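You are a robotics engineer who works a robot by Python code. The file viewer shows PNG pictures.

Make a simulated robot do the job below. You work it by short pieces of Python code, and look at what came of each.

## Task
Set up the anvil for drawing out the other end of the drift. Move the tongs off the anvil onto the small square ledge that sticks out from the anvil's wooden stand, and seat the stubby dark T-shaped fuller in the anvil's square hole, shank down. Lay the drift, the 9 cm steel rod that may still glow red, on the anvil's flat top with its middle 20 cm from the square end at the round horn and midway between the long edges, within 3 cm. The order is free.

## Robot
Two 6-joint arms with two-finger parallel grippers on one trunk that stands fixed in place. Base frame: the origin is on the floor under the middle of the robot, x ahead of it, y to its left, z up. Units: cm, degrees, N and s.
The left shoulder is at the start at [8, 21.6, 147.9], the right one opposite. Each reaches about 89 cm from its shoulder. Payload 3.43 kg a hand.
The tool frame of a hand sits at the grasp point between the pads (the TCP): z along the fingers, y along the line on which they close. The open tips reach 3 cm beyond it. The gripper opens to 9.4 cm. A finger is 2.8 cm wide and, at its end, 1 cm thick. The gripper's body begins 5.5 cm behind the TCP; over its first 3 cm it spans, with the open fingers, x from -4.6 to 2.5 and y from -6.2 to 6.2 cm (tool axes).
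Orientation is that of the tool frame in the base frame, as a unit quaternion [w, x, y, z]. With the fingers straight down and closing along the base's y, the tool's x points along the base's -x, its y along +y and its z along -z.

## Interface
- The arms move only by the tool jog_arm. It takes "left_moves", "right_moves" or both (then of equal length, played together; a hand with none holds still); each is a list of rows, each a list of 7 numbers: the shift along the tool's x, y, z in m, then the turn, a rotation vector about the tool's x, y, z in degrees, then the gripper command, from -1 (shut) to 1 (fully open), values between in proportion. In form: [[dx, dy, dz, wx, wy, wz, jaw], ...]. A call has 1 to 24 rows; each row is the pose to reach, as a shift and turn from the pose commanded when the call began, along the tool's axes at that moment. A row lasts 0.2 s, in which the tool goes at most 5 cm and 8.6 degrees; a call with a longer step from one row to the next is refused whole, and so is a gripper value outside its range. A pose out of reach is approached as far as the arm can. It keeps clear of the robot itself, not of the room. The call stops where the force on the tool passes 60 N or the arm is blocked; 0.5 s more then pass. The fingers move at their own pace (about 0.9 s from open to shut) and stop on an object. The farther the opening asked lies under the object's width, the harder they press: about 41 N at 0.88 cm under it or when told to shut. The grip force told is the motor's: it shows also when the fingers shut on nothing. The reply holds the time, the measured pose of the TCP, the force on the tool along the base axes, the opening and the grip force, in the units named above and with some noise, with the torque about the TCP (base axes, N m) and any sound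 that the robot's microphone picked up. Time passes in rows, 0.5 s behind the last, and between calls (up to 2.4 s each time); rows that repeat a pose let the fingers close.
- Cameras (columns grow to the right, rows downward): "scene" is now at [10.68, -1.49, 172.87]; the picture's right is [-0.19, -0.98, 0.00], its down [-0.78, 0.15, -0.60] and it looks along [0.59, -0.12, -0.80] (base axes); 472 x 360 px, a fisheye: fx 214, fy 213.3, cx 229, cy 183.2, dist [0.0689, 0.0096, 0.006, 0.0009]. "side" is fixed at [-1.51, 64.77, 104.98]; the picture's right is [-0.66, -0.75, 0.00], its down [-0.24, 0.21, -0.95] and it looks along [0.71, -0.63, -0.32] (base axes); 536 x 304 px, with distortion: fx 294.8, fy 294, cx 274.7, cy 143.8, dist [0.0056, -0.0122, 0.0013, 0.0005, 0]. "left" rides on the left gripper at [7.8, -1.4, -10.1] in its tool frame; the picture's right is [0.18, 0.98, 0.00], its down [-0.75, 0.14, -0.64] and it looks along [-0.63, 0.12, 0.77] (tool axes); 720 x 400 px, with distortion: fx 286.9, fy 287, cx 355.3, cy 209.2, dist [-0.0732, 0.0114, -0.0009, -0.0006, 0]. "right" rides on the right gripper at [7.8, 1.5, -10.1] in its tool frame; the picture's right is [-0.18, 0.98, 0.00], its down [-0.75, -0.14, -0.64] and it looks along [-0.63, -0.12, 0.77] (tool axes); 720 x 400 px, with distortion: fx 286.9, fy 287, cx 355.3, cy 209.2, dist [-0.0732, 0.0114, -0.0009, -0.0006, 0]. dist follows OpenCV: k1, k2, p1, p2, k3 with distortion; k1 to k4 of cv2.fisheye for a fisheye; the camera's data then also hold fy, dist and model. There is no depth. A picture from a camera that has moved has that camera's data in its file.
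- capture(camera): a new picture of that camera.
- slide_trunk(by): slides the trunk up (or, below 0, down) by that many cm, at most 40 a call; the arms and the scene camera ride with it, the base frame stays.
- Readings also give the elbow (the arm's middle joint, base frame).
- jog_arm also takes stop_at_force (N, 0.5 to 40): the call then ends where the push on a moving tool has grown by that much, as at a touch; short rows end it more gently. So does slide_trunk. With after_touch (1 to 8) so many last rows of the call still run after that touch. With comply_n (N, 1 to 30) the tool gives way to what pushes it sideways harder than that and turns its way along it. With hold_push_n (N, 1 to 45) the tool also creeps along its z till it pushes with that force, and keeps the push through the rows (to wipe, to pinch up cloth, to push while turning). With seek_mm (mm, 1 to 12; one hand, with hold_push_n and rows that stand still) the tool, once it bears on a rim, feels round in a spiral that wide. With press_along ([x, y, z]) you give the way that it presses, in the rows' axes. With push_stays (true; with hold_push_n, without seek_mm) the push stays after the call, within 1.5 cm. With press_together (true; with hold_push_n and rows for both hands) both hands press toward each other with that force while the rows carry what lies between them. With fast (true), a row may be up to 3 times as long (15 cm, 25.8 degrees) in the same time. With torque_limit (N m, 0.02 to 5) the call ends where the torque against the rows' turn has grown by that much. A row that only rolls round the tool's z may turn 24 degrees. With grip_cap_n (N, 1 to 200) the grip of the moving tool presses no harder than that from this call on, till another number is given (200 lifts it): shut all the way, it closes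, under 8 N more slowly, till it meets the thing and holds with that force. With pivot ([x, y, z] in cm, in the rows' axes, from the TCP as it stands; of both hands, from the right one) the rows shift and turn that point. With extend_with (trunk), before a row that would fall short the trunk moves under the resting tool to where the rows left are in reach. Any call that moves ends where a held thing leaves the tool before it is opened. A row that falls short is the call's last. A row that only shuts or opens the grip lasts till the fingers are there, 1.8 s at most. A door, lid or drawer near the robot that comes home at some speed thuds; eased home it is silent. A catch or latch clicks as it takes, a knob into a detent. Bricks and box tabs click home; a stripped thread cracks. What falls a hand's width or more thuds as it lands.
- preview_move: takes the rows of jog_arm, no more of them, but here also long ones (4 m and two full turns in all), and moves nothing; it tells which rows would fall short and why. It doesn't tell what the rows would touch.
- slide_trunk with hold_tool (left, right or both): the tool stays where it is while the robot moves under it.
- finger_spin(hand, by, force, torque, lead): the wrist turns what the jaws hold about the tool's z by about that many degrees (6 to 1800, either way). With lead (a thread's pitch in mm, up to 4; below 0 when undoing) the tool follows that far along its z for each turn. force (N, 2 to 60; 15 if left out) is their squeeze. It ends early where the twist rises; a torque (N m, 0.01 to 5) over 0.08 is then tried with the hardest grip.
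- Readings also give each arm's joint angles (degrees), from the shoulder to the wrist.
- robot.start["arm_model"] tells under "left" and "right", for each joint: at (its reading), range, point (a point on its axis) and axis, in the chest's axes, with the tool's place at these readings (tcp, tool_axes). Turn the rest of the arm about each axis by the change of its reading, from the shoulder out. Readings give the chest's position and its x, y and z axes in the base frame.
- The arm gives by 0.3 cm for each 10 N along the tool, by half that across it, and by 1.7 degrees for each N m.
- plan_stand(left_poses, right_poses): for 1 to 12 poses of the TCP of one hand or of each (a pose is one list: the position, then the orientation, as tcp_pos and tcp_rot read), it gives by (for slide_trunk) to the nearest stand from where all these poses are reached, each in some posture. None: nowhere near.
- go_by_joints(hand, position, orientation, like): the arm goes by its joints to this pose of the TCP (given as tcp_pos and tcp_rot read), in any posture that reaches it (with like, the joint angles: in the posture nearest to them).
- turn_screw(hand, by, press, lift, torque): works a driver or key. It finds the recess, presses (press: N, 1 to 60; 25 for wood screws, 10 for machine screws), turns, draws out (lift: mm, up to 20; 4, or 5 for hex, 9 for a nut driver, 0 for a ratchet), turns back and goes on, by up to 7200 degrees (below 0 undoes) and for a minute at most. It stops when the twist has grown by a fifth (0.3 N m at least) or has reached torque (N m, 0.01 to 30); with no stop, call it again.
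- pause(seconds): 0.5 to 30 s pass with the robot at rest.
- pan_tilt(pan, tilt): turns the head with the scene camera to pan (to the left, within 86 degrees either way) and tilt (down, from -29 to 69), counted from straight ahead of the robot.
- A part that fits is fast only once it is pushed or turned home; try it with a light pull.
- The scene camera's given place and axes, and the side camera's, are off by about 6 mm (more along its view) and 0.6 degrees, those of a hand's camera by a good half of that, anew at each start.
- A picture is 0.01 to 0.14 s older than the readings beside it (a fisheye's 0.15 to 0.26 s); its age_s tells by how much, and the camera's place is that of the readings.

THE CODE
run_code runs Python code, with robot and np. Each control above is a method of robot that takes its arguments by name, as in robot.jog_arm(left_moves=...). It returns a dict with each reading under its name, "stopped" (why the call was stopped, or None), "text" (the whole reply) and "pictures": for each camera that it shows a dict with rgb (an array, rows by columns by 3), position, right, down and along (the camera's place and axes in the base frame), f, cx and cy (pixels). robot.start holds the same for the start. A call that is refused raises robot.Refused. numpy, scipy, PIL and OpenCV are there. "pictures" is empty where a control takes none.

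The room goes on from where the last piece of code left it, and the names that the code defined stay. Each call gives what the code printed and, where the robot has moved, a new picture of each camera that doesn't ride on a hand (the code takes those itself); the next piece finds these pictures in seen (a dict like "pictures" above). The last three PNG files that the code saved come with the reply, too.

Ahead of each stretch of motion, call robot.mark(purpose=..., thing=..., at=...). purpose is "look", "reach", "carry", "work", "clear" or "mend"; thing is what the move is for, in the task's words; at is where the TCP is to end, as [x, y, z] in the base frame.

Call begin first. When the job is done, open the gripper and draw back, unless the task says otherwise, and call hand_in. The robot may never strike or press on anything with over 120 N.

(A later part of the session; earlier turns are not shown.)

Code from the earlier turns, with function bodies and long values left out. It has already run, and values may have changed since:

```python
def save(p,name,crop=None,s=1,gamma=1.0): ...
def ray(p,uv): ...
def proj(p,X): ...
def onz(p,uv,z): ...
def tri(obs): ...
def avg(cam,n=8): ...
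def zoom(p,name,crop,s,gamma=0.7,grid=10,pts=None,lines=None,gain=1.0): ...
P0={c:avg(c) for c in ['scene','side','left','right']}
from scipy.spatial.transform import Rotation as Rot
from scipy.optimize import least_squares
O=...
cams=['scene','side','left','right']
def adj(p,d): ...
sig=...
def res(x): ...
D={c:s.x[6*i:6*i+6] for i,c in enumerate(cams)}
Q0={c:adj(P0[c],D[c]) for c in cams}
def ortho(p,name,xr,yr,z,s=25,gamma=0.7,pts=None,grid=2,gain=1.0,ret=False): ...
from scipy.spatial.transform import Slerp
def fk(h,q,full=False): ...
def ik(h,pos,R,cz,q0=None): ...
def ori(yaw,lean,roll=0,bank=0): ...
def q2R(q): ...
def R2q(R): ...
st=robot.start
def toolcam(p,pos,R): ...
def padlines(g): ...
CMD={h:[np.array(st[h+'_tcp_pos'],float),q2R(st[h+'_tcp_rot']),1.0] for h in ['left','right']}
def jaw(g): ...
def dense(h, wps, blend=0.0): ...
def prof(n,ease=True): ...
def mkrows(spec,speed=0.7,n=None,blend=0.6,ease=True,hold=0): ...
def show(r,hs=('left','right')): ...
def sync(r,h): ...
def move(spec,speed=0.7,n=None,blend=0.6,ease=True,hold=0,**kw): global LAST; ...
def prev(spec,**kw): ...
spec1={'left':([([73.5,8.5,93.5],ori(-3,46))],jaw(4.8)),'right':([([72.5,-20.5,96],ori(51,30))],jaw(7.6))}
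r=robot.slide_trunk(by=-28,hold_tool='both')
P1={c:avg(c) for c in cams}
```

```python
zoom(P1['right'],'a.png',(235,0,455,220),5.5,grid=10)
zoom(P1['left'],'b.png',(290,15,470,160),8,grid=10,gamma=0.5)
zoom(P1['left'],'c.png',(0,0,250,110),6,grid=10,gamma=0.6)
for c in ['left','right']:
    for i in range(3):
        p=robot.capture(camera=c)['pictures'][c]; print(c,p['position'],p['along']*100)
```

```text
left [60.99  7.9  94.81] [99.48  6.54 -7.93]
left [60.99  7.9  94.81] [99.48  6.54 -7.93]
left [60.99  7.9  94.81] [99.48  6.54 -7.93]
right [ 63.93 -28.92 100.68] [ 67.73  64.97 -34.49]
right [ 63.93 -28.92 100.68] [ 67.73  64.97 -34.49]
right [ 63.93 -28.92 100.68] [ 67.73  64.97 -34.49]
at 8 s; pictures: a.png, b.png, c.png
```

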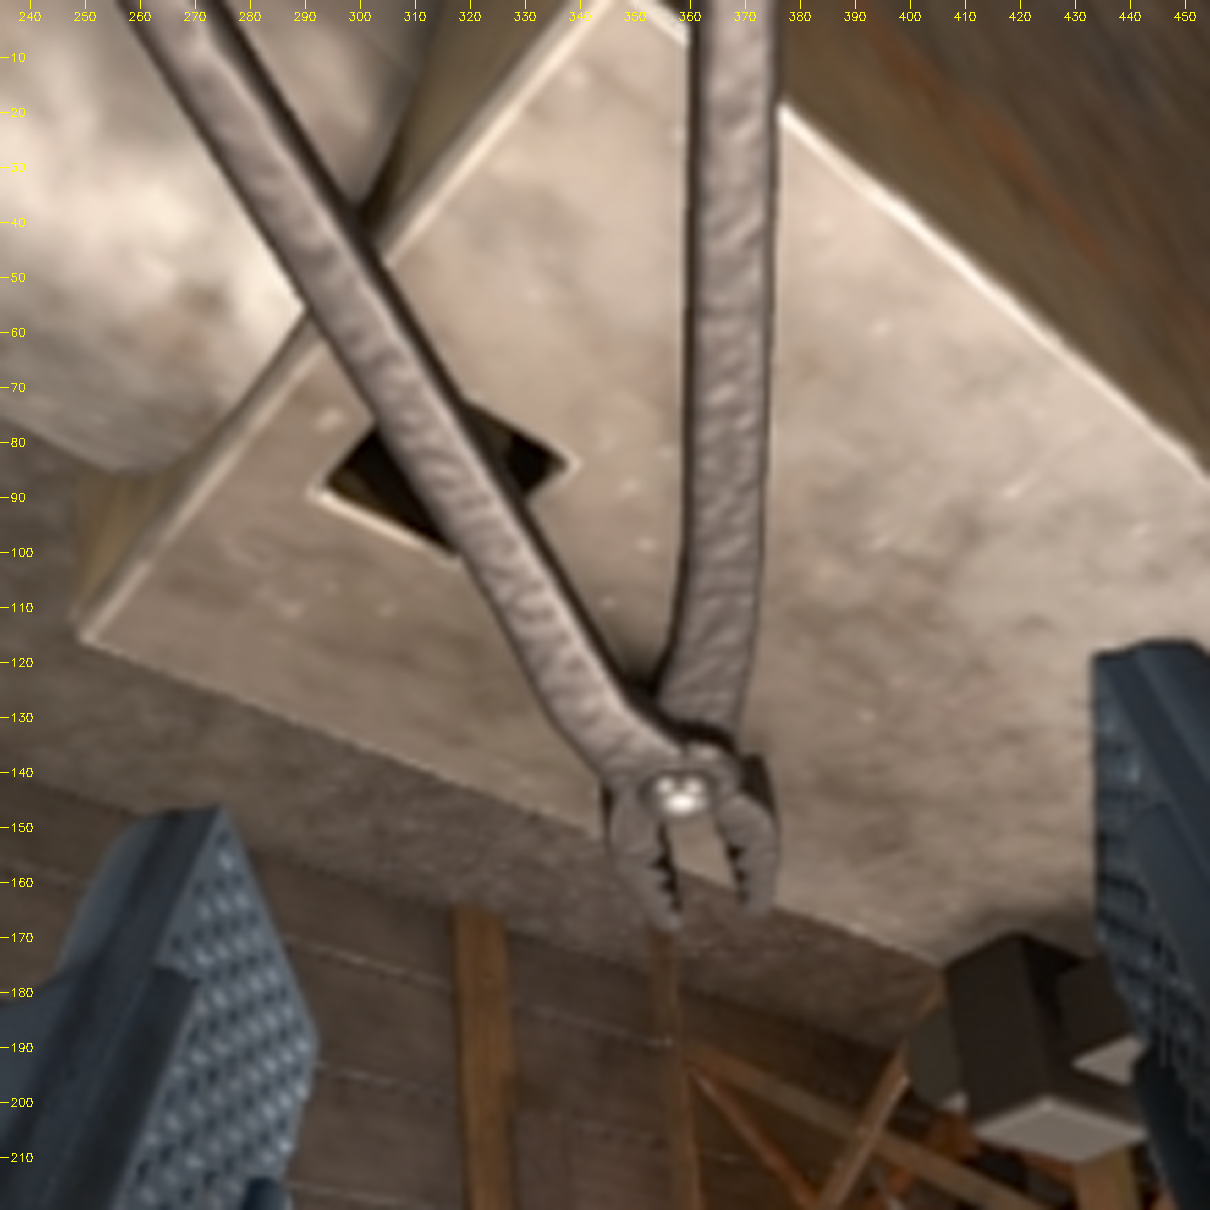

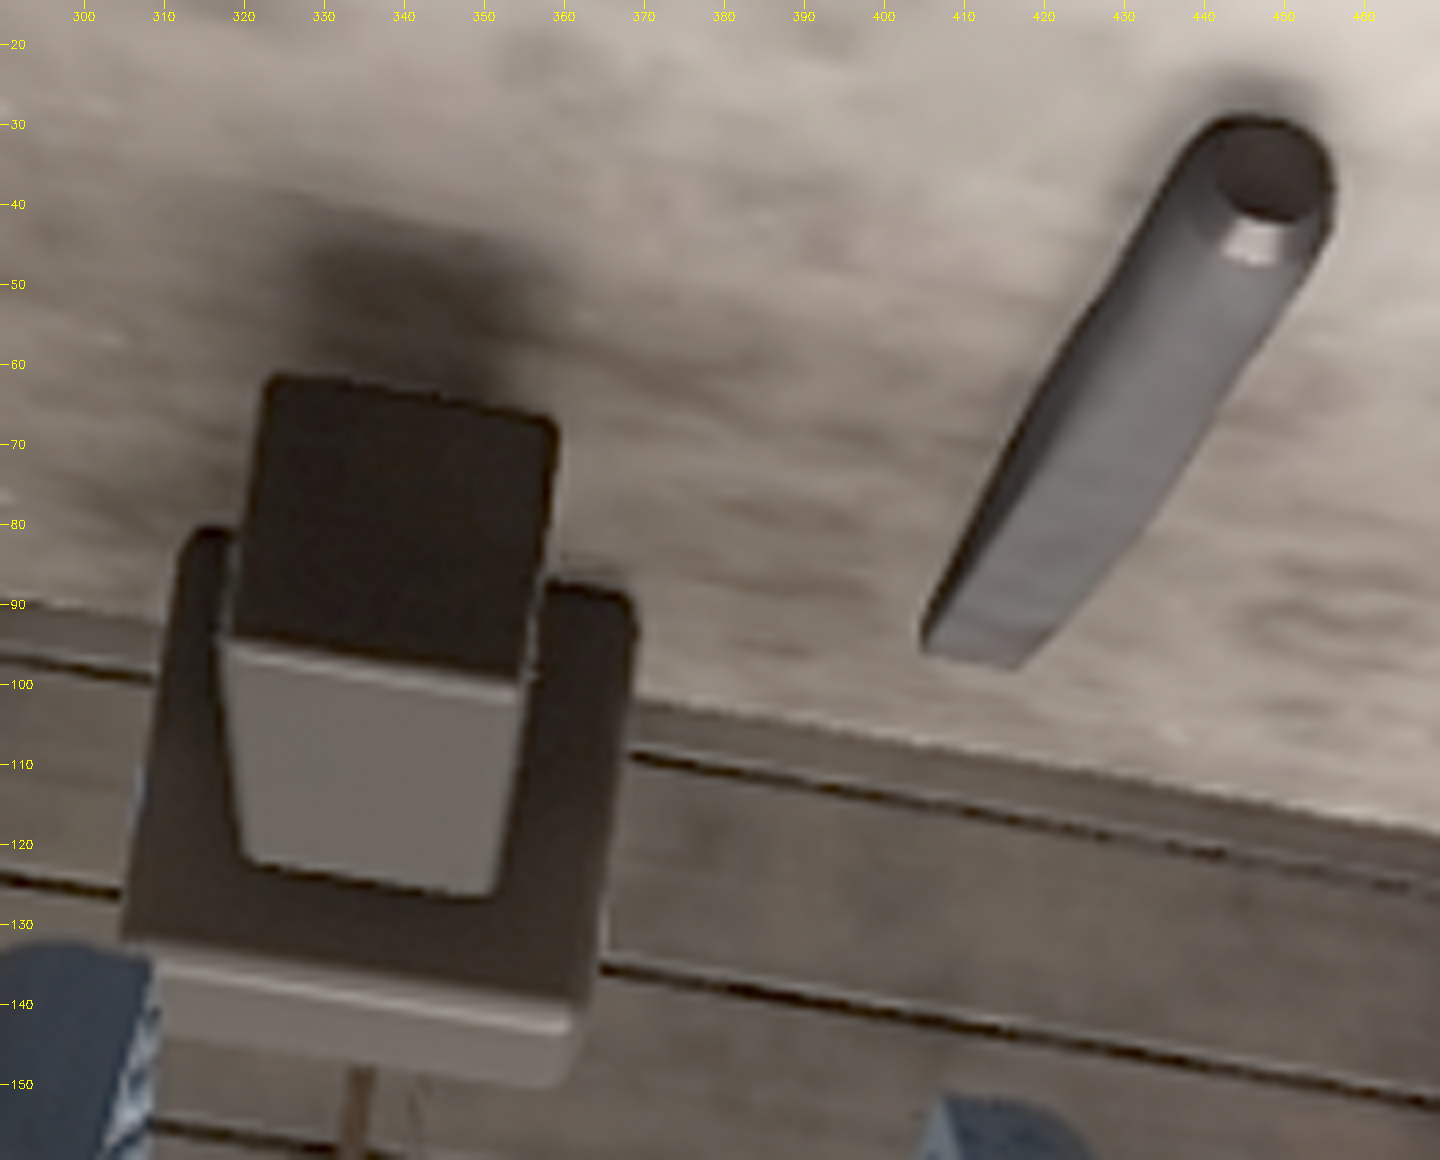

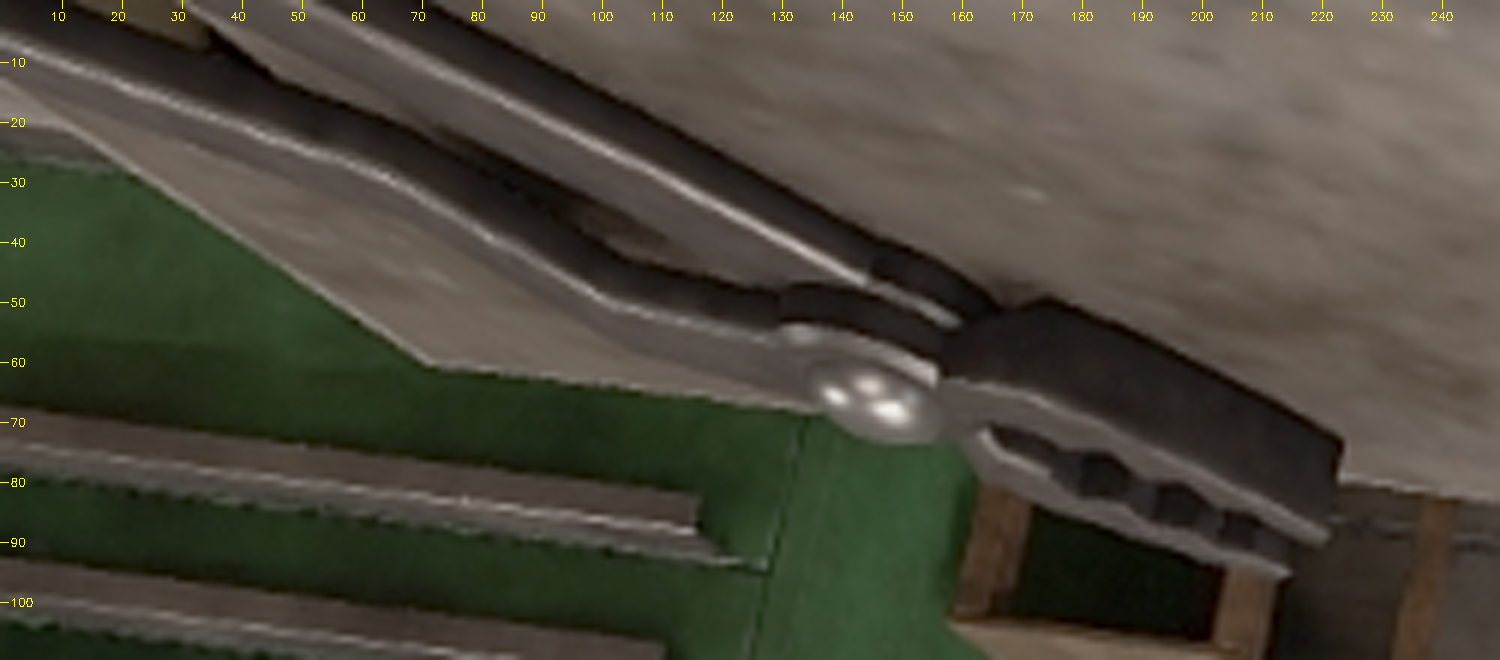

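```python
zoom(P1['right'],'a.png',(470,0,600,80),9,grid=10)
zoom(P1['left'],'b.png',(540,10,700,150),7,grid=10)
zoom(P1['right'],'c.png',(385,155,455,225),14,grid=5,gamma=0.5)
```

```text
at 8 s; pictures: a.png, b.png, c.png
```

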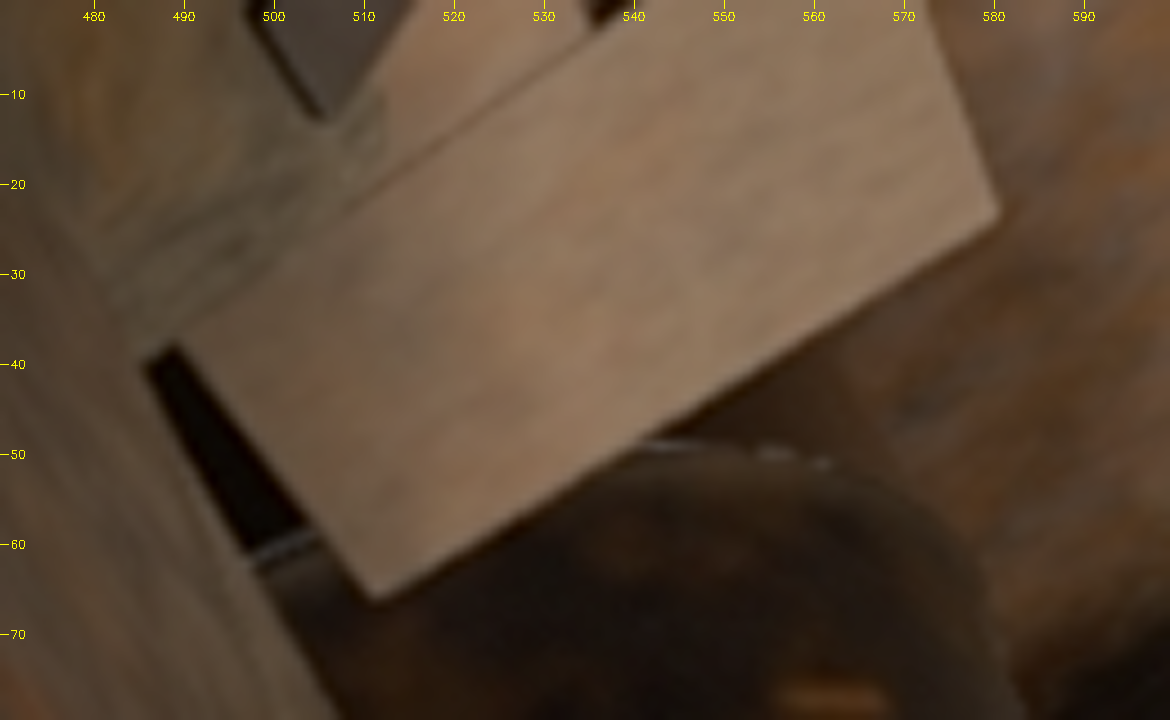

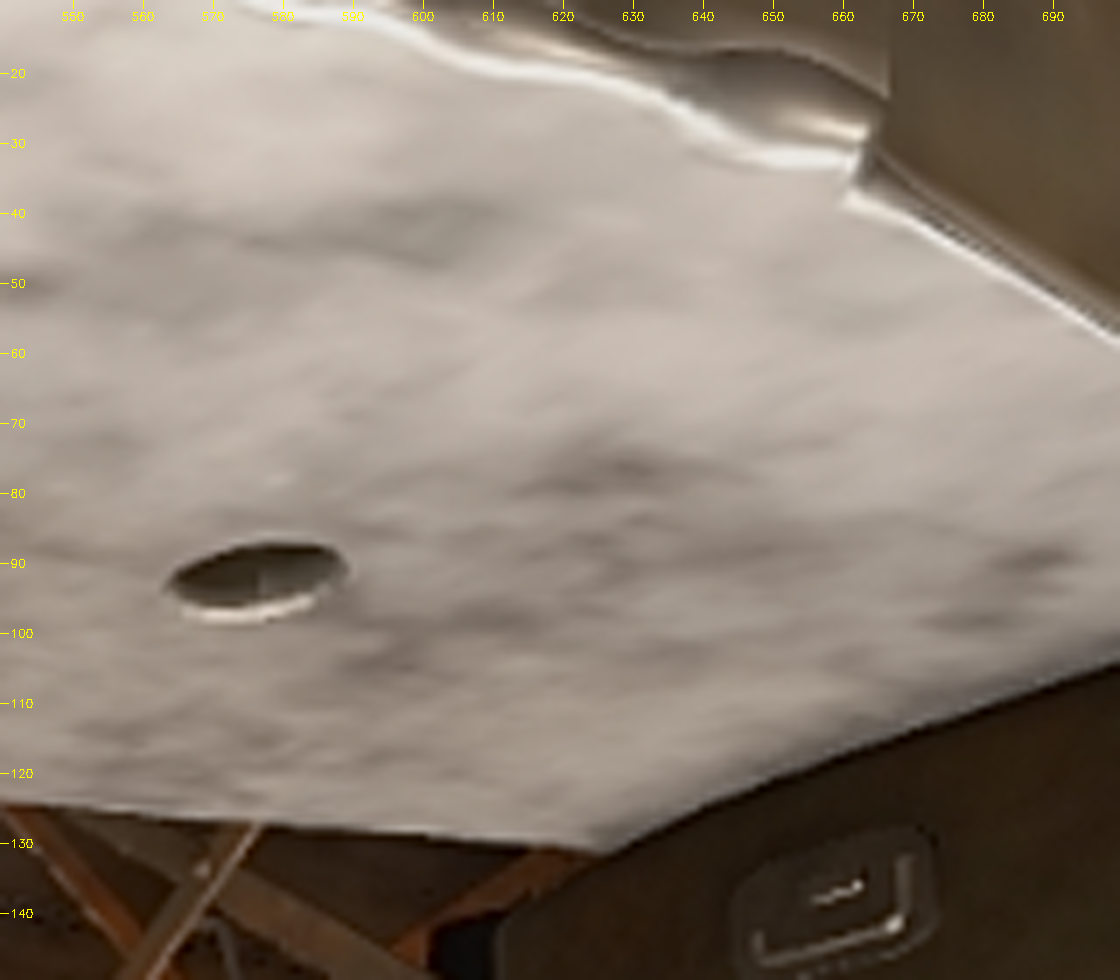

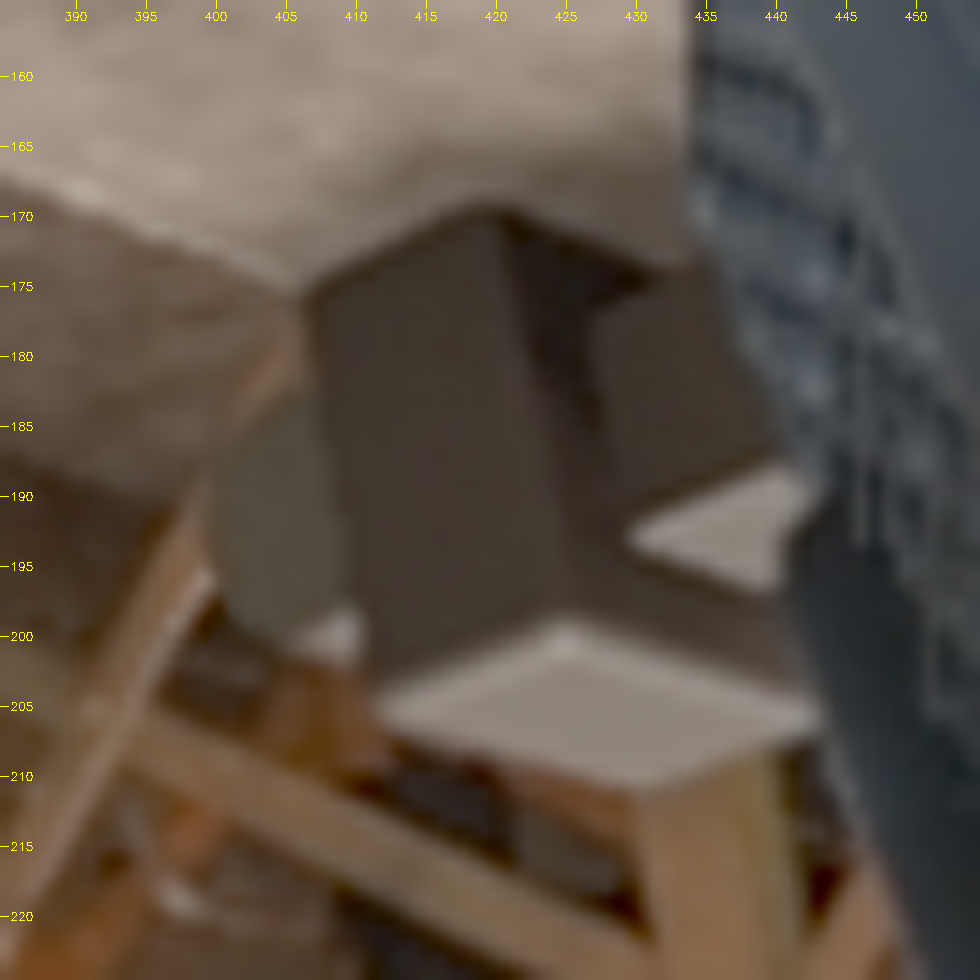

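```python
V={c+'0':(c,P0[c]) for c in cams}; V.update({c+'1':(c,P1[c]) for c in ['scene','left','right']})
OB={k:{c+'0':uv for c,uv in v.items()} for k,v in O.items()}
del OB['rivet']['right0']
OB['rivet'].update(left0=(65.7,214.7),left1=(145,66.5),right1=(358.3,143.5),scene1=(214.2,135.8))
OB['prit'].update(left1=(576.3,92.6),scene1=(138.7,155.7))
OB['anFR'].update(left1=(70.5,60.5),right1=(248.7,116))
OB['leFL'].update(right1=(511.3,66.8)); OB['leNL'].update(right1=(581,23.2)); OB['leFR'].update(right1=(489,37.3)); OB['stNL'].update(right1=(535.5,3.2))
OB['drN'].update(left1=(448,36.3)); OB['drF'].update(left1=(411.3,93))
OB['holeNL']=dict(right0=(406,220.3),right1=(339,83.8))
OB['holeFR']=dict(right0=(388.6,236.3),right1=(292,88.7),left0=(14,192))
OB['jawL']=dict(left1=(221,89.5),right1=(375,165),left0=(104.5,232))
OB['jawR']=dict(left1=(214,95.3),right1=(356,168.3),left0=(101,237))
OB['colTR']=dict(left1=(304.5,132),right1=(425,199.5),side0=(239.7,99),scene0=(190.8,173.8))
OB['colTL']=dict(left1=(363.3,141),right1=(443.7,205.3),side0=(228.7,100.6),scene0=(182.3,174.6))
OB['colBR']=dict(left1=(312.3,79.5),right1=(419.7,168.3))
OB['colFTL']=dict(left1=(360,151),right1=(430.5,211.3),side0=(224.3,98.8))
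OB['shRootR']=dict(left1=(319.7,122),right1=(429,193))
OB['shRootL']=dict(left1=(351.5,127),right1=(439.5,197.3))
OB['shTL']=dict(left1=(355.3,100),side0=(239.6,105.6),scene0=(185.2,183.3))
OB['shTR']=dict(left1=(317,94.3),side0=(245.6,104),scene0=(189.6,182.8),left0=(144,220.3))
OB['shBR']=dict(left1=(322.3,60.5),left0=(152.5,209.3))
def BA(OB,V,flat=('prit','anFR','holeNL','holeFR'),verbose=True):
    keys=list(OB); vs=list(V); nv=len(vs)
    X0=[tri([(adj(V[v][1],D[V[v][0]]),uv) for v,uv in OB[k].items()])[0] for k in keys]
    x0=np.concatenate([D[c] for c in cams]+[np.zeros(6*nv)]+X0); o=24+6*nv
    def views(x): return {v:adj(V[v][1],x[6*cams.index(V[v][0]):][:6]+x[24+6*i:30+6*i]) for i,v in enumerate(vs)}
    def res(x):
        r=[x[6*i:6*i+6]/sig[c] for i,c in enumerate(cams)]
        for i,v in enumerate(vs): r.append(x[24+6*i:30+6*i]/(0.005 if V[v][0]=='side' else 0.06))
        Q=views(x); X=x[o:].reshape(-1,3)
        for v in vs:
            js=[j for j,k in enumerate(keys) if v in OB[k]]
            if js: r.append(((proj(Q[v],X[js])-np.array([OB[keys[j]][v] for j in js]))/0.6).ravel())
        z=np.array([X[keys.index(k),2] for k in flat]); r.append((z-z.mean())/0.05)
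        return np.concatenate(r)
    s=least_squares(res,x0,loss='soft_l1',max_nfev=40)
    Q=views(s.x); X=dict(zip(keys,s.x[o:].reshape(-1,3)))
    if verbose:
        for k in keys: print(k,X[k],{v:np.round(proj(Q[v],X[k])-uv,1).tolist() for v,uv in OB[k].items()})
    return {c:s.x[6*i:6*i+6] for i,c in enumerate(cams)},Q,X
D,Q,X=BA(OB,V); print(D)
ortho(Q['right1'],'a.png',(68,90),(-26,0),82.5,s=45,grid=1)
ortho(Q['right0'],'b.png',(68,90),(-26,0),82.5,s=45,grid=1)
ortho(Q['left1'],'c.png',(68,90),(-26,0),82.5,s=45,grid=1)
```

```text
prit [79.48 24.81 81.99] {'left0': [-0.1, 0.0], 'right0': [0.2, 0.3], 'scene0': [0.2, 0.1], 'left1': [0.0, -0.1], 'scene1': [-0.0, 0.0]}
boltA [ 65.62 -14.42  52.1 ] {'left0': [-0.1, -0.1], 'right0': [0.2, 0.2], 'side0': [0.2, 0.3]}
boltB [65.57 17.02 52.03] {'left0': [0.0, 0.4], 'right0': [0.0, -0.2], 'side0': [0.4, 0.1]}
stNR [ 64.12 -23.89  48.32] {'left0': [-0.0, 0.0], 'right0': [-0.0, -0.2], 'side0': [-0.2, 0.1], 'scene0': [0.1, -0.5]}
stNL [63.96 25.32 48.6 ] {'left0': [0.1, 0.0], 'right0': [0.2, 0.3], 'side0': [-0.0, -0.0], 'scene0': [0.2, -0.1], 'right1': [0.1, -0.3]}
leNR [58.63 25.52 48.47] {'left0': [-0.1, -0.1], 'side0': [-0.1, 0.1], 'scene0': [-0.1, -0.5]}
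leNL [58.5  38.42 48.53] {'left0': [0.1, -0.1], 'side0': [0.3, 0.0], 'scene0': [-0.1, 0.2], 'right1': [-0.2, 0.2]}
leFL [73.87 38.45 48.54] {'left0': [0.3, 0.4], 'right0': [-0.2, -0.1], 'side0': [-0.2, -0.5], 'scene0': [0.0, 0.2], 'right1': [0.2, -0.4]}
leFR [73.9  25.72 48.55] {'left0': [0.1, -0.3], 'right0': [-0.0, 0.5], 'side0': [0.3, 0.2], 'right1': [0.1, 0.2]}
anNR [ 72.54 -19.75  81.75] {'right0': [0.1, 0.1], 'side0': [0.6, 0.3]}
anFR [ 87.25 -19.75  81.98] {'left0': [-0.4, -0.2], 'scene0': [-1.0, 0.2], 'left1': [0.1, -0.1], 'right1': [-0.1, 0.2]}
rivet [83.11 -9.15 83.69] {'left0': [0.1, 0.2], 'scene0': [0.1, 0.0], 'side0': [0.1, 0.3], 'left1': [-0.1, -0.3], 'right1': [0.0, 0.6], 'scene1': [0.2, -0.1]}
rein1 [ 62.71 -26.67  82.5 ] {'right0': [-0.1, -0.1], 'side0': [-0.5, -0.1]}
drN [75.82 12.97 82.64] {'right0': [-0.2, -0.7], 'side0': [-0.2, -0.0], 'scene0': [0.0, 0.2], 'left1': [-0.0, 0.2]}
drF [84.3  13.   81.99] {'right0': [-0.2, 0.0], 'side0': [0.5, 0.3], 'scene0': [-0.1, 0.2], 'left1': [0.1, 0.2]}
horn [ 79.85 -50.34  81.09] {'side0': [-0.1, -0.1], 'scene0': [0.1, 0.1]}
holeNL [ 78.79 -15.19  82.  ] {'right0': [0.4, -0.2], 'right1': [-0.2, -0.1]}
holeFR [ 81.63 -18.16  81.99] {'right0': [-0.4, 0.1], 'right1': [0.3, -0.2], 'left0': [0.0, 1.2]}
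jawL [85.76 -3.87 83.64] {'left1': [-0.1, -0.1], 'right1': [-0.1, 1.4], 'left0': [0.3, -1.0]}
jawR [87.7  -5.33 83.46] {'left1': [-0.1, -0.1], 'right1': [0.0, 0.1], 'left0': [0.1, 0.1]}
colTR [84.52  4.33 86.89] {'left1': [0.1, 0.2], 'right1': [-0.0, -0.7], 'side0': [0.2, -0.5], 'scene0': [0.3, -0.2]}
colTL [84.58  9.35 86.87] {'left1': [-0.2, 0.0], 'right1': [0.1, -0.3], 'side0': [-0.8, -0.4], 'scene0': [-0.6, 0.3]}
colBR [84.39  4.29 82.18] {'left1': [-0.0, -0.0], 'right1': [-0.0, 0.1]}
colFTL [87.01  9.32 87.07] {'left1': [-0.1, -0.0], 'right1': [0.0, -0.0], 'side0': [-0.2, -0.1]}
shRootR [84.39  5.47 85.85] {'left1': [-0.0, -0.1], 'right1': [-0.0, 0.2]}
shRootL [84.38  8.2  85.89] {'left1': [0.0, 0.1], 'right1': [-0.0, -0.2]}
shTL [79.57  8.13 85.72] {'left1': [-0.0, -0.1], 'side0': [-0.2, -0.4], 'scene0': [-0.3, 0.0]}
shTR [79.63  5.49 85.72] {'left1': [0.1, 0.0], 'side0': [-0.0, 0.2], 'scene0': [0.4, -0.3], 'left0': [-0.1, -0.1]}
shBR [79.61  5.48 83.21] {'left1': [-0.0, 0.0], 'left0': [0.1, -0.1]}
{'scene': array([ 0.02,  0.04,  0.18,  0.02, -0.02, -0.16]), 'side': array([ 0.16, -0.04, -0.03,  0.  ,  0.11, -0.1 ]), 'left': array([ 0.02, -0.08, -0.27,  0.15,  0.05,  0.15]), 'right': array([ 0.02,  0.48,  0.54, -0.13, -0.02,  0.07])}
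at 8 s; pictures: a.png, b.png, c.png
```

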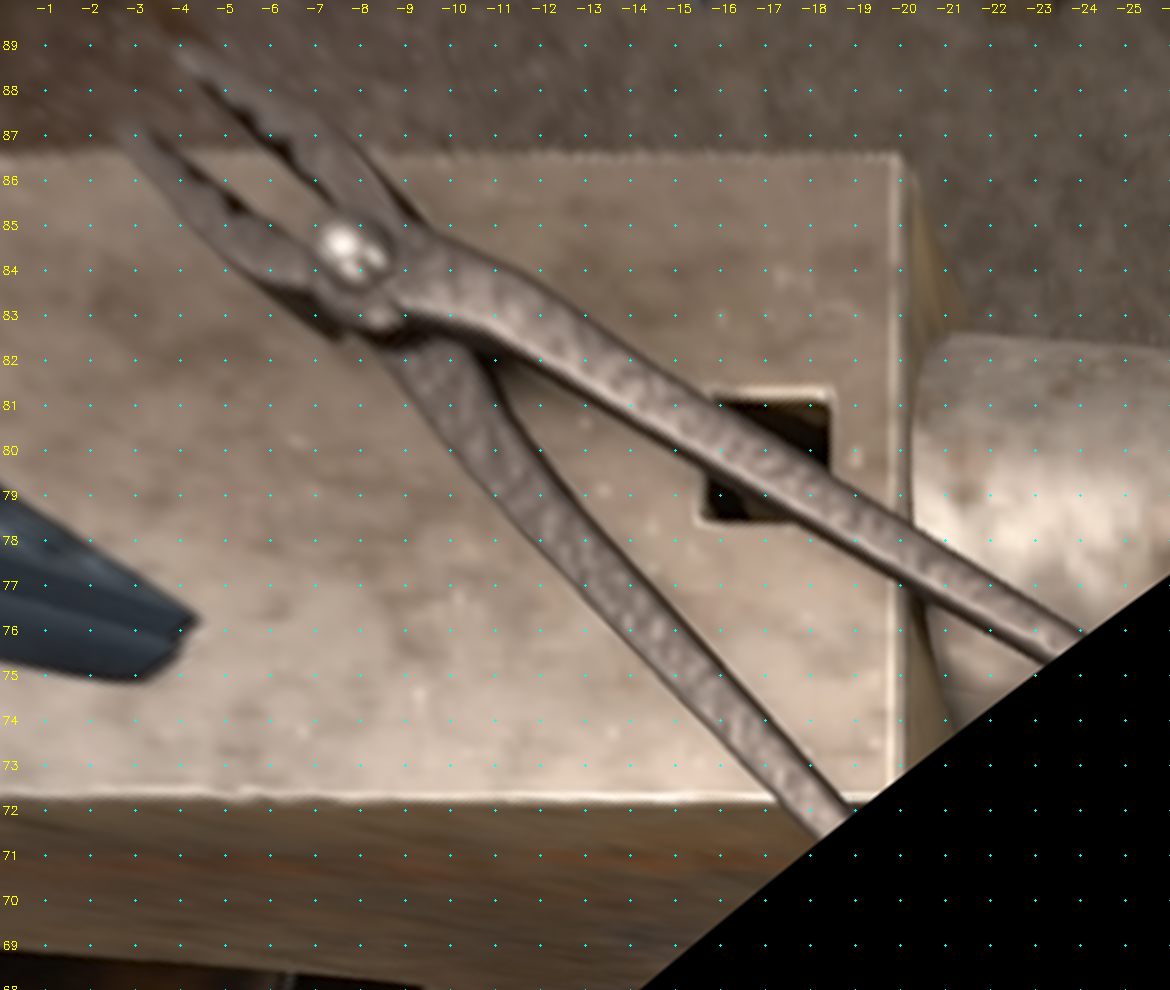

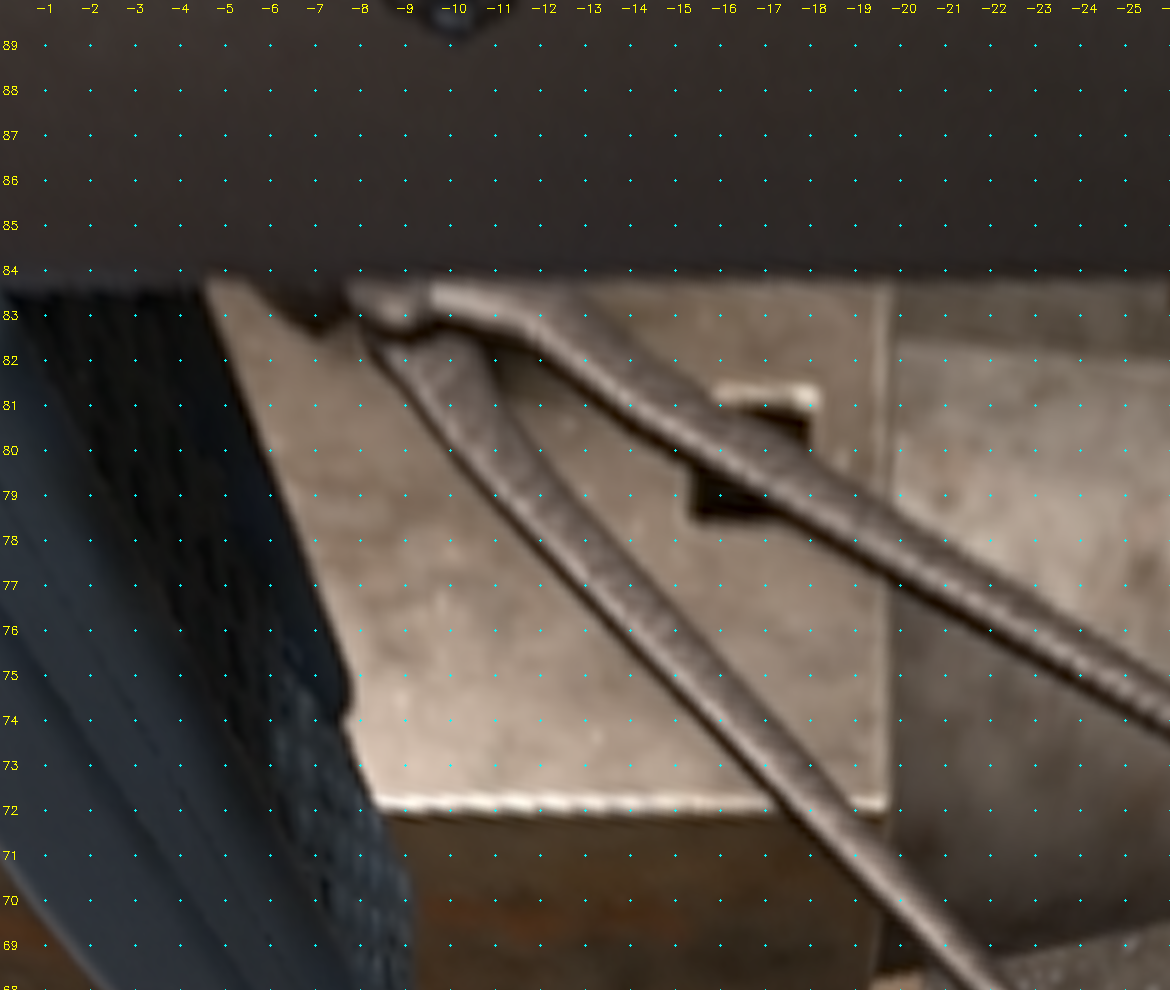

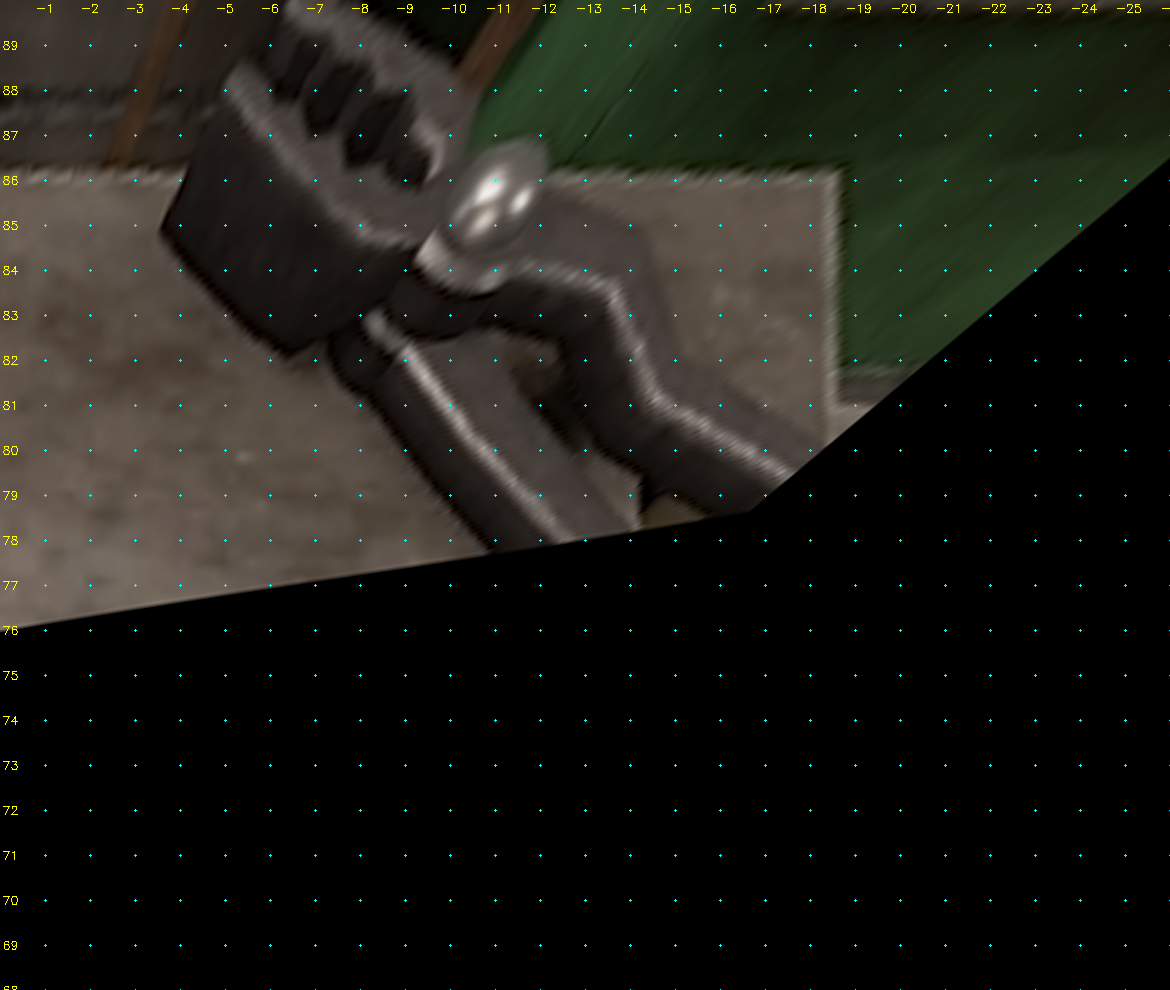

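```python
ZA=82.0
ta=np.array([np.cos(np.radians(51)),np.sin(np.radians(51)),0])
g=np.array([83.11,-9.15,0])-ta*(7.1+0.3); g[2]=ZA+3.3+0.08
Rt=ori(51,30)
robot.mark(purpose='reach',thing='tongs',at=g.tolist())
r=move({'right':([(g+[0,0,3.5]-ta*0.8,Rt),(g+[0,0,1.0],Rt)],None)},speed=0.55)
p=avg('right',4); V['right2']=('right',p)
zoom(p,'a.png',(180,0,540,260),4,grid=10)
r=move({'right':([(g,Rt)],None)},n=4,ease=False,stop_at_force=4)
p=avg('right',4); zoom(p,'b.png',(180,0,540,260),4,grid=10)
p=avg('left',4); zoom(p,'c.png',(0,0,250,150),5,grid=10,gamma=0.6)
```

```text
t 9.8 stopped None chest [-0.14, 0.01, 120.1]
right [78.58, -15.23, 86.31] err [ 0.13 -0.33 -0.07] [ 0.28 -0.19  0.07] F [0.8, -0.6, 0.3] T [0.02, -0.01, 0.04] gap 7.56 grip 0.0 q [1.5, 56.1, 0.0, 42.6, 24.0, -80.1, -52.8]
["right joints allow a turn about the tool's z of: [220.0, -120.0]"]
t 11.0 stopped None chest [-0.15, -0.0, 120.1]
right [78.62, -15.11, 85.28] err [ 0.17 -0.21 -0.1 ] [ 0.28 -0.19  0.07] F [-0.7, -0.5, -0.3] T [-0.01, -0.01, 0.02] gap 7.56 grip 0.0 q [1.5, 56.1, 0.0, 40.9, 24.1, -78.5, -53.5]
["right joints allow a turn about the tool's z of: [220.0, -110.0]"]
at 11 s; pictures: scene, side, a.png, b.png, c.png
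```

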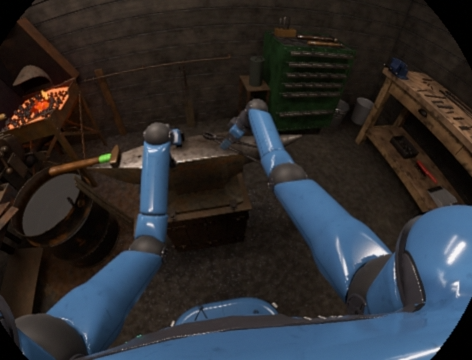

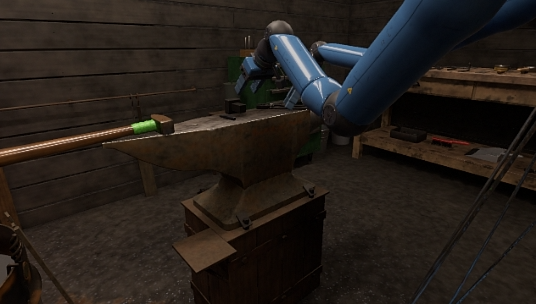

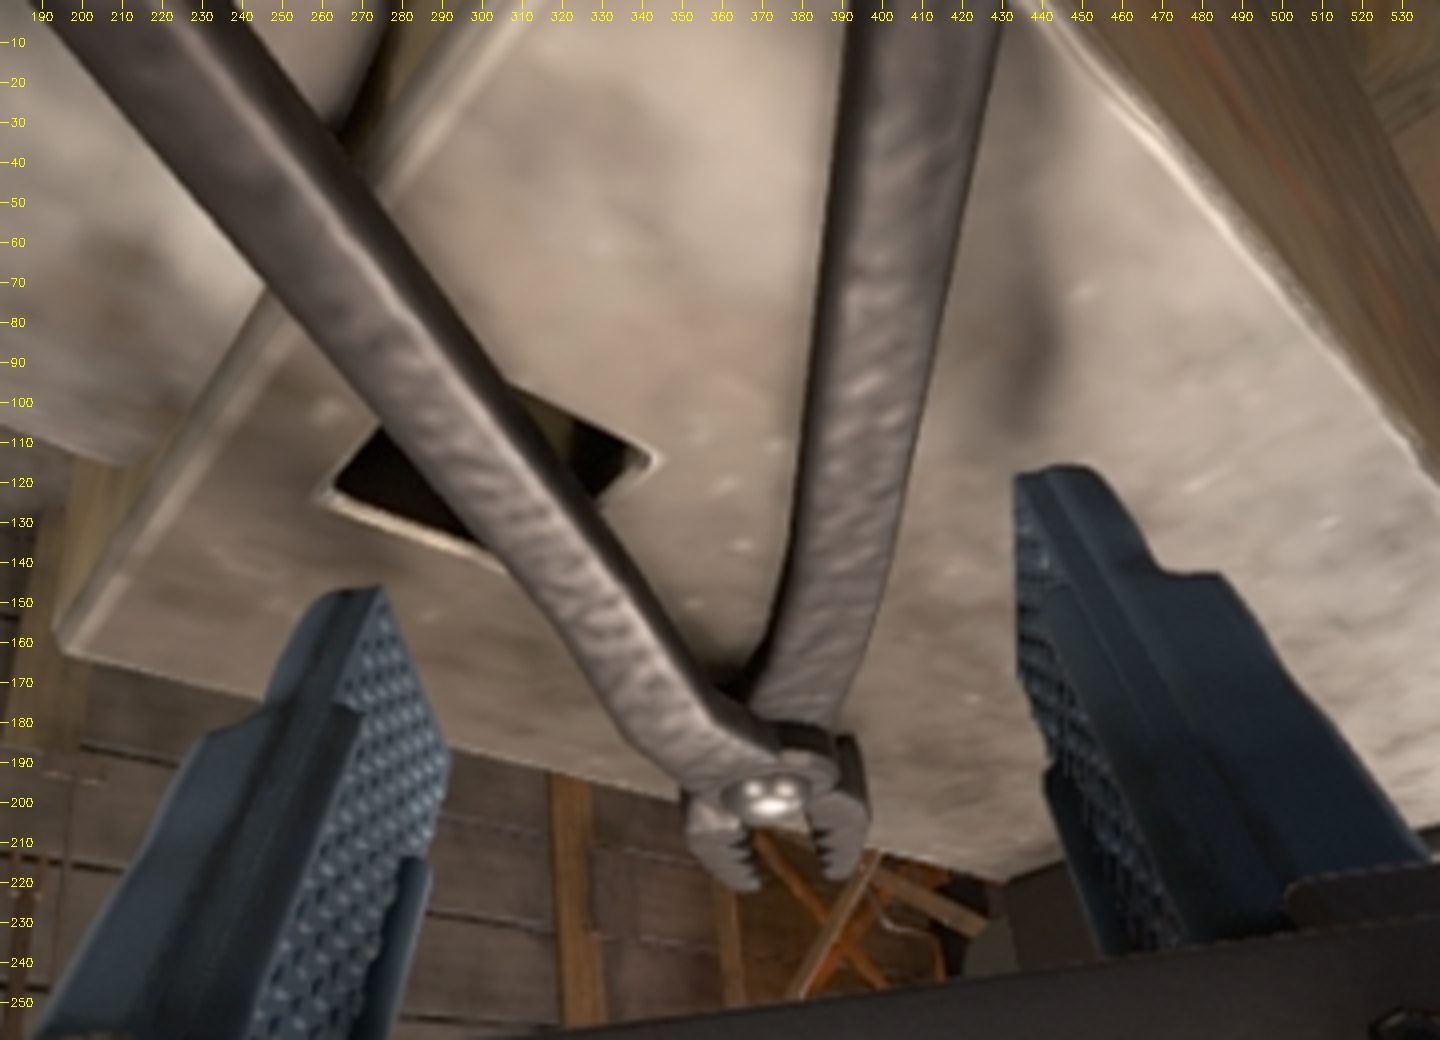

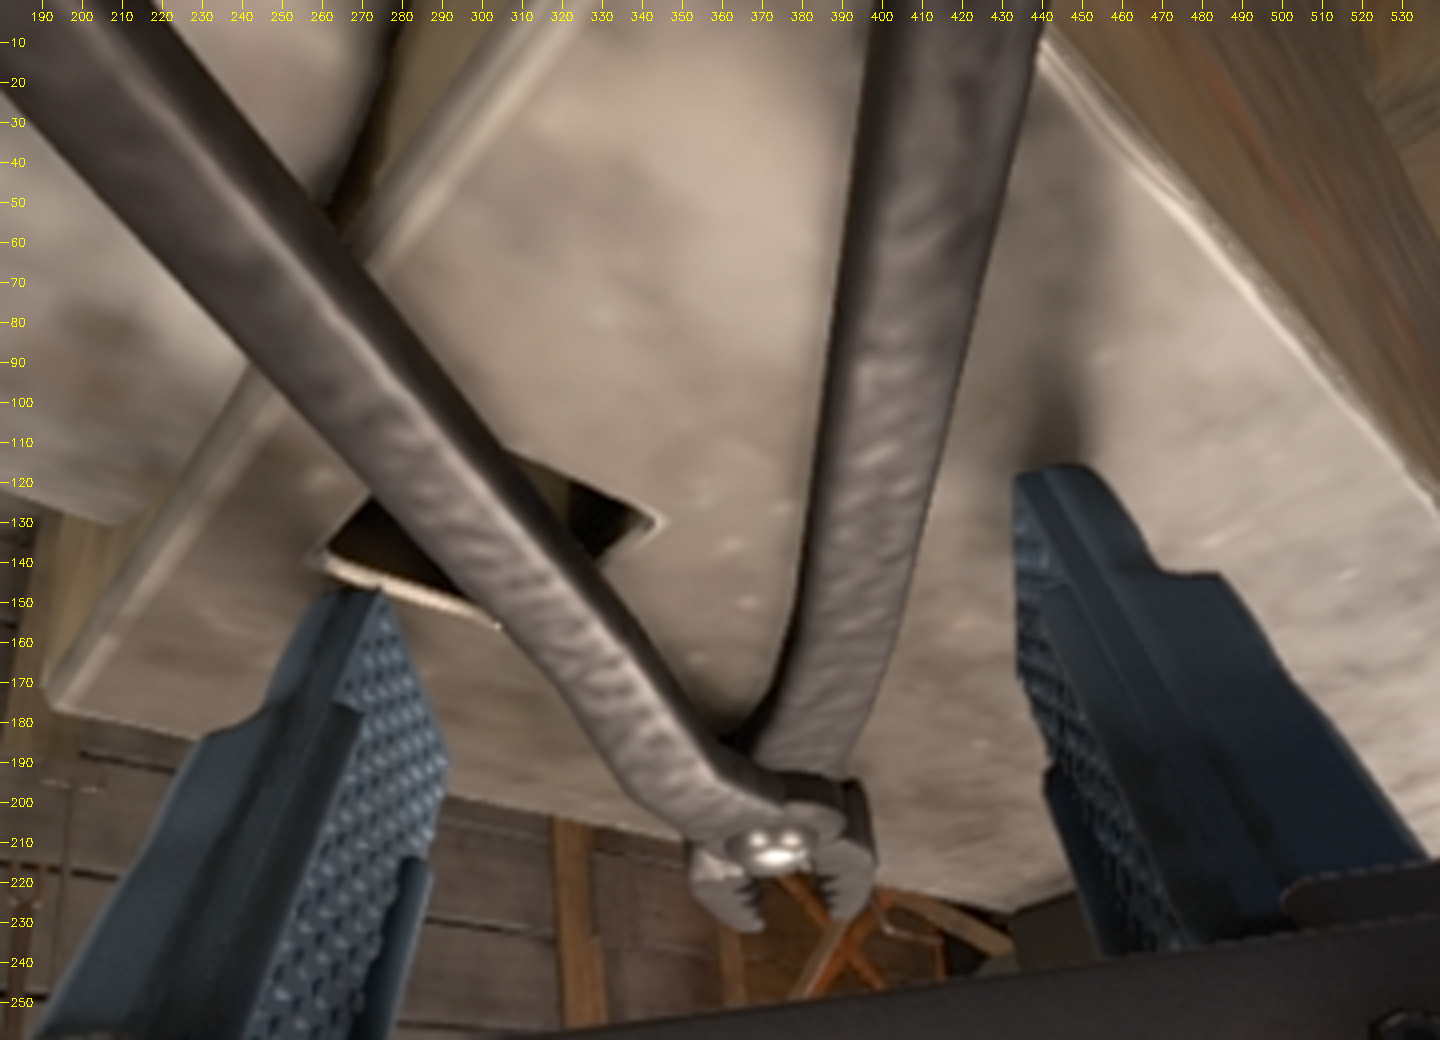

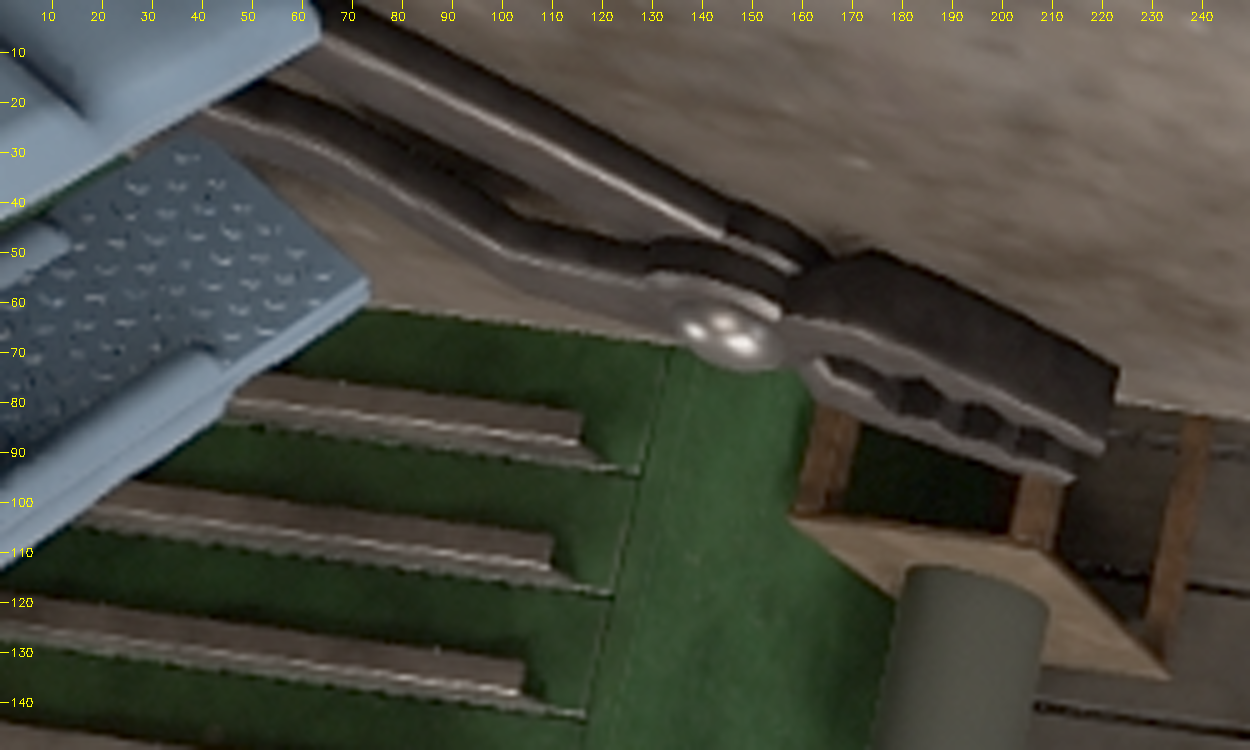

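```python
p=avg('right',4); V['right3']=('right',p); r3=LAST
OB['holeNL'].update(right2=(343.5,114.5),right3=(345,130)); OB['holeFR'].update(right2=(260,123),right3=(258.5,139.5)); OB['anFR'].update(right2=(194.5,162),right3=(192.5,176.5)); OB['rivet'].update(right2=(371.3,198.5),right3=(373,211))
D,Q,X=BA(OB,V,verbose=False); print(D)
for k in ['holeNL','holeFR','anFR','rivet','prit']: print(k,X[k],{v:np.round(proj(Q[v],X[k])-uv,1).tolist() for v,uv in OB[k].items()})
def tips(q,R,a,b,gap):
    da,db=ray(q,a),ray(q,b)
    s,*_=np.linalg.lstsq(np.stack([-da,db],1),gap*R[:,1],rcond=None)
    return q['position']+s[0]*da,q['position']+s[1]*db
R=q2R(r3['right_tcp_rot']);a,b=tips(Q['right3'],R,(274.3,145.5),(433,118.5),7.56);print(a,b,R.T@(a-r3['right_tcp_pos']),R.T@(b-r3['right_tcp_pos']))
print(tri([(Q['right3'],(274.3,145.5)),(Q['left1'],(39,24))]),tri([(Q['right3'],(292.5,190)),(Q['left1'],(73,55))]))
```

```text
{'scene': array([ 0.01,  0.04,  0.14,  0.03, -0.02, -0.16]), 'side': array([ 0.14, -0.05, -0.05,  0.02,  0.1 , -0.07]), 'left': array([ 0.04, -0.04, -0.28,  0.13,  0.04,  0.17]), 'right': array([ 0.05,  0.43,  0.48, -0.21, -0.02,  0.04])}
holeNL [ 78.79 -15.15  82.06] {'right0': [0.5, -0.2], 'right1': [0.0, 0.2], 'right2': [-0.1, -0.3], 'right3': [-0.0, 0.1]}
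holeFR [ 81.67 -18.14  82.04] {'right0': [-0.5, 0.2], 'right1': [0.1, 0.2], 'left0': [0.0, 1.4], 'right2': [-0.1, 0.0], 'right3': [0.2, -0.4]}
anFR [ 87.25 -19.74  82.01] {'left0': [-0.4, -0.3], 'scene0': [-0.9, 0.2], 'left1': [0.1, -0.3], 'right1': [-0.0, -0.1], 'right2': [0.3, 0.3], 'right3': [-0.4, 0.1]}
rivet [83.14 -9.15 83.72] {'left0': [0.1, 0.2], 'scene0': [0.1, -0.0], 'side0': [0.1, 0.3], 'left1': [-0.1, -0.2], 'right1': [-0.3, 0.5], 'scene1': [0.2, -0.1], 'right2': [0.1, -0.2], 'right3': [0.1, 0.2]}
prit [79.48 24.84 82.04] {'left0': [-0.0, -0.0], 'right0': [0.1, 0.4], 'scene0': [0.2, 0.1], 'left1': [0.0, -0.1], 'scene1': [-0.0, 0.0]}
[ 81.4  -17.46  82.31] [ 75.53 -12.69  82.35] [ 1.57 -3.64  2.52] [1.53 3.92 2.5 ]
(array([ 81.76, -17.27,  82.03]), [[0.1, -0.4], [0.1, 0.3]]) (array([ 83.2 , -15.43,  83.49]), [[0.0, -0.2], [0.1, 0.2]])
at 11 s; pictures: none, as the robot has not moved
```

```python
g2=g-[0,0,0.15]
r=move({'right':([(g2,Rt)],-1.0)},n=1,hold=6)
p=avg('right',4); zoom(p,'a.png',(180,0,540,260),3,grid=20)
robot.mark(purpose='carry',thing='tongs',at=[66,31.7,51.9])
r=move({'right':([(g2+[0,0,4],Rt)],None)},n=5,hold=3)
p=avg('right',4); zoom(p,'b.png',(180,0,540,260),3,grid=20); V['right4']=('right',p)
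p=avg('left',4); zoom(p,'c.png',(0,0,250,180),4,grid=10,gamma=0.6); PL4=p
```

```text
t 12.8 stopped stopped in row 6 (right hand): the held thing left the tool; the commanded pose is now the measured one chest [-0.17, 0.01, 120.1]
right [78.61, -15.03, 85.33] err [ 0.16 -0.13  0.1 ] [0.03 0.34 0.08] F [-0.4, 0.5, 1.0] T [-0.03, 0.01, 0.01] gap 3.48 grip 40.7 q [1.4, 56.4, 0.0, 40.2, 24.0, -78.7, -53.4]
["right joints allow a turn about the tool's z of: [220.0, -110.0]", 'stopped in row 6 (right hand): the held thing left the tool; the commanded pose is now the measured one']
t 15.0 stopped None chest [0.11, -0.13, 120.0]
right [78.43, -15.05, 89.14] err [-0.02 -0.15 -0.09] [-0.    0.08  0.13] F [0.4, -0.6, -4.4] T [-0.02, 0.01, 0.0] gap 3.48 grip 40.8 q [1.2, 56.5, 0.0, 47.3, 23.4, -84.8, -50.6]
["right joints allow a turn about the tool's z of: [220.0, -120.0]"]
at 15 s; pictures: scene, side, a.png, b.png, c.png
```

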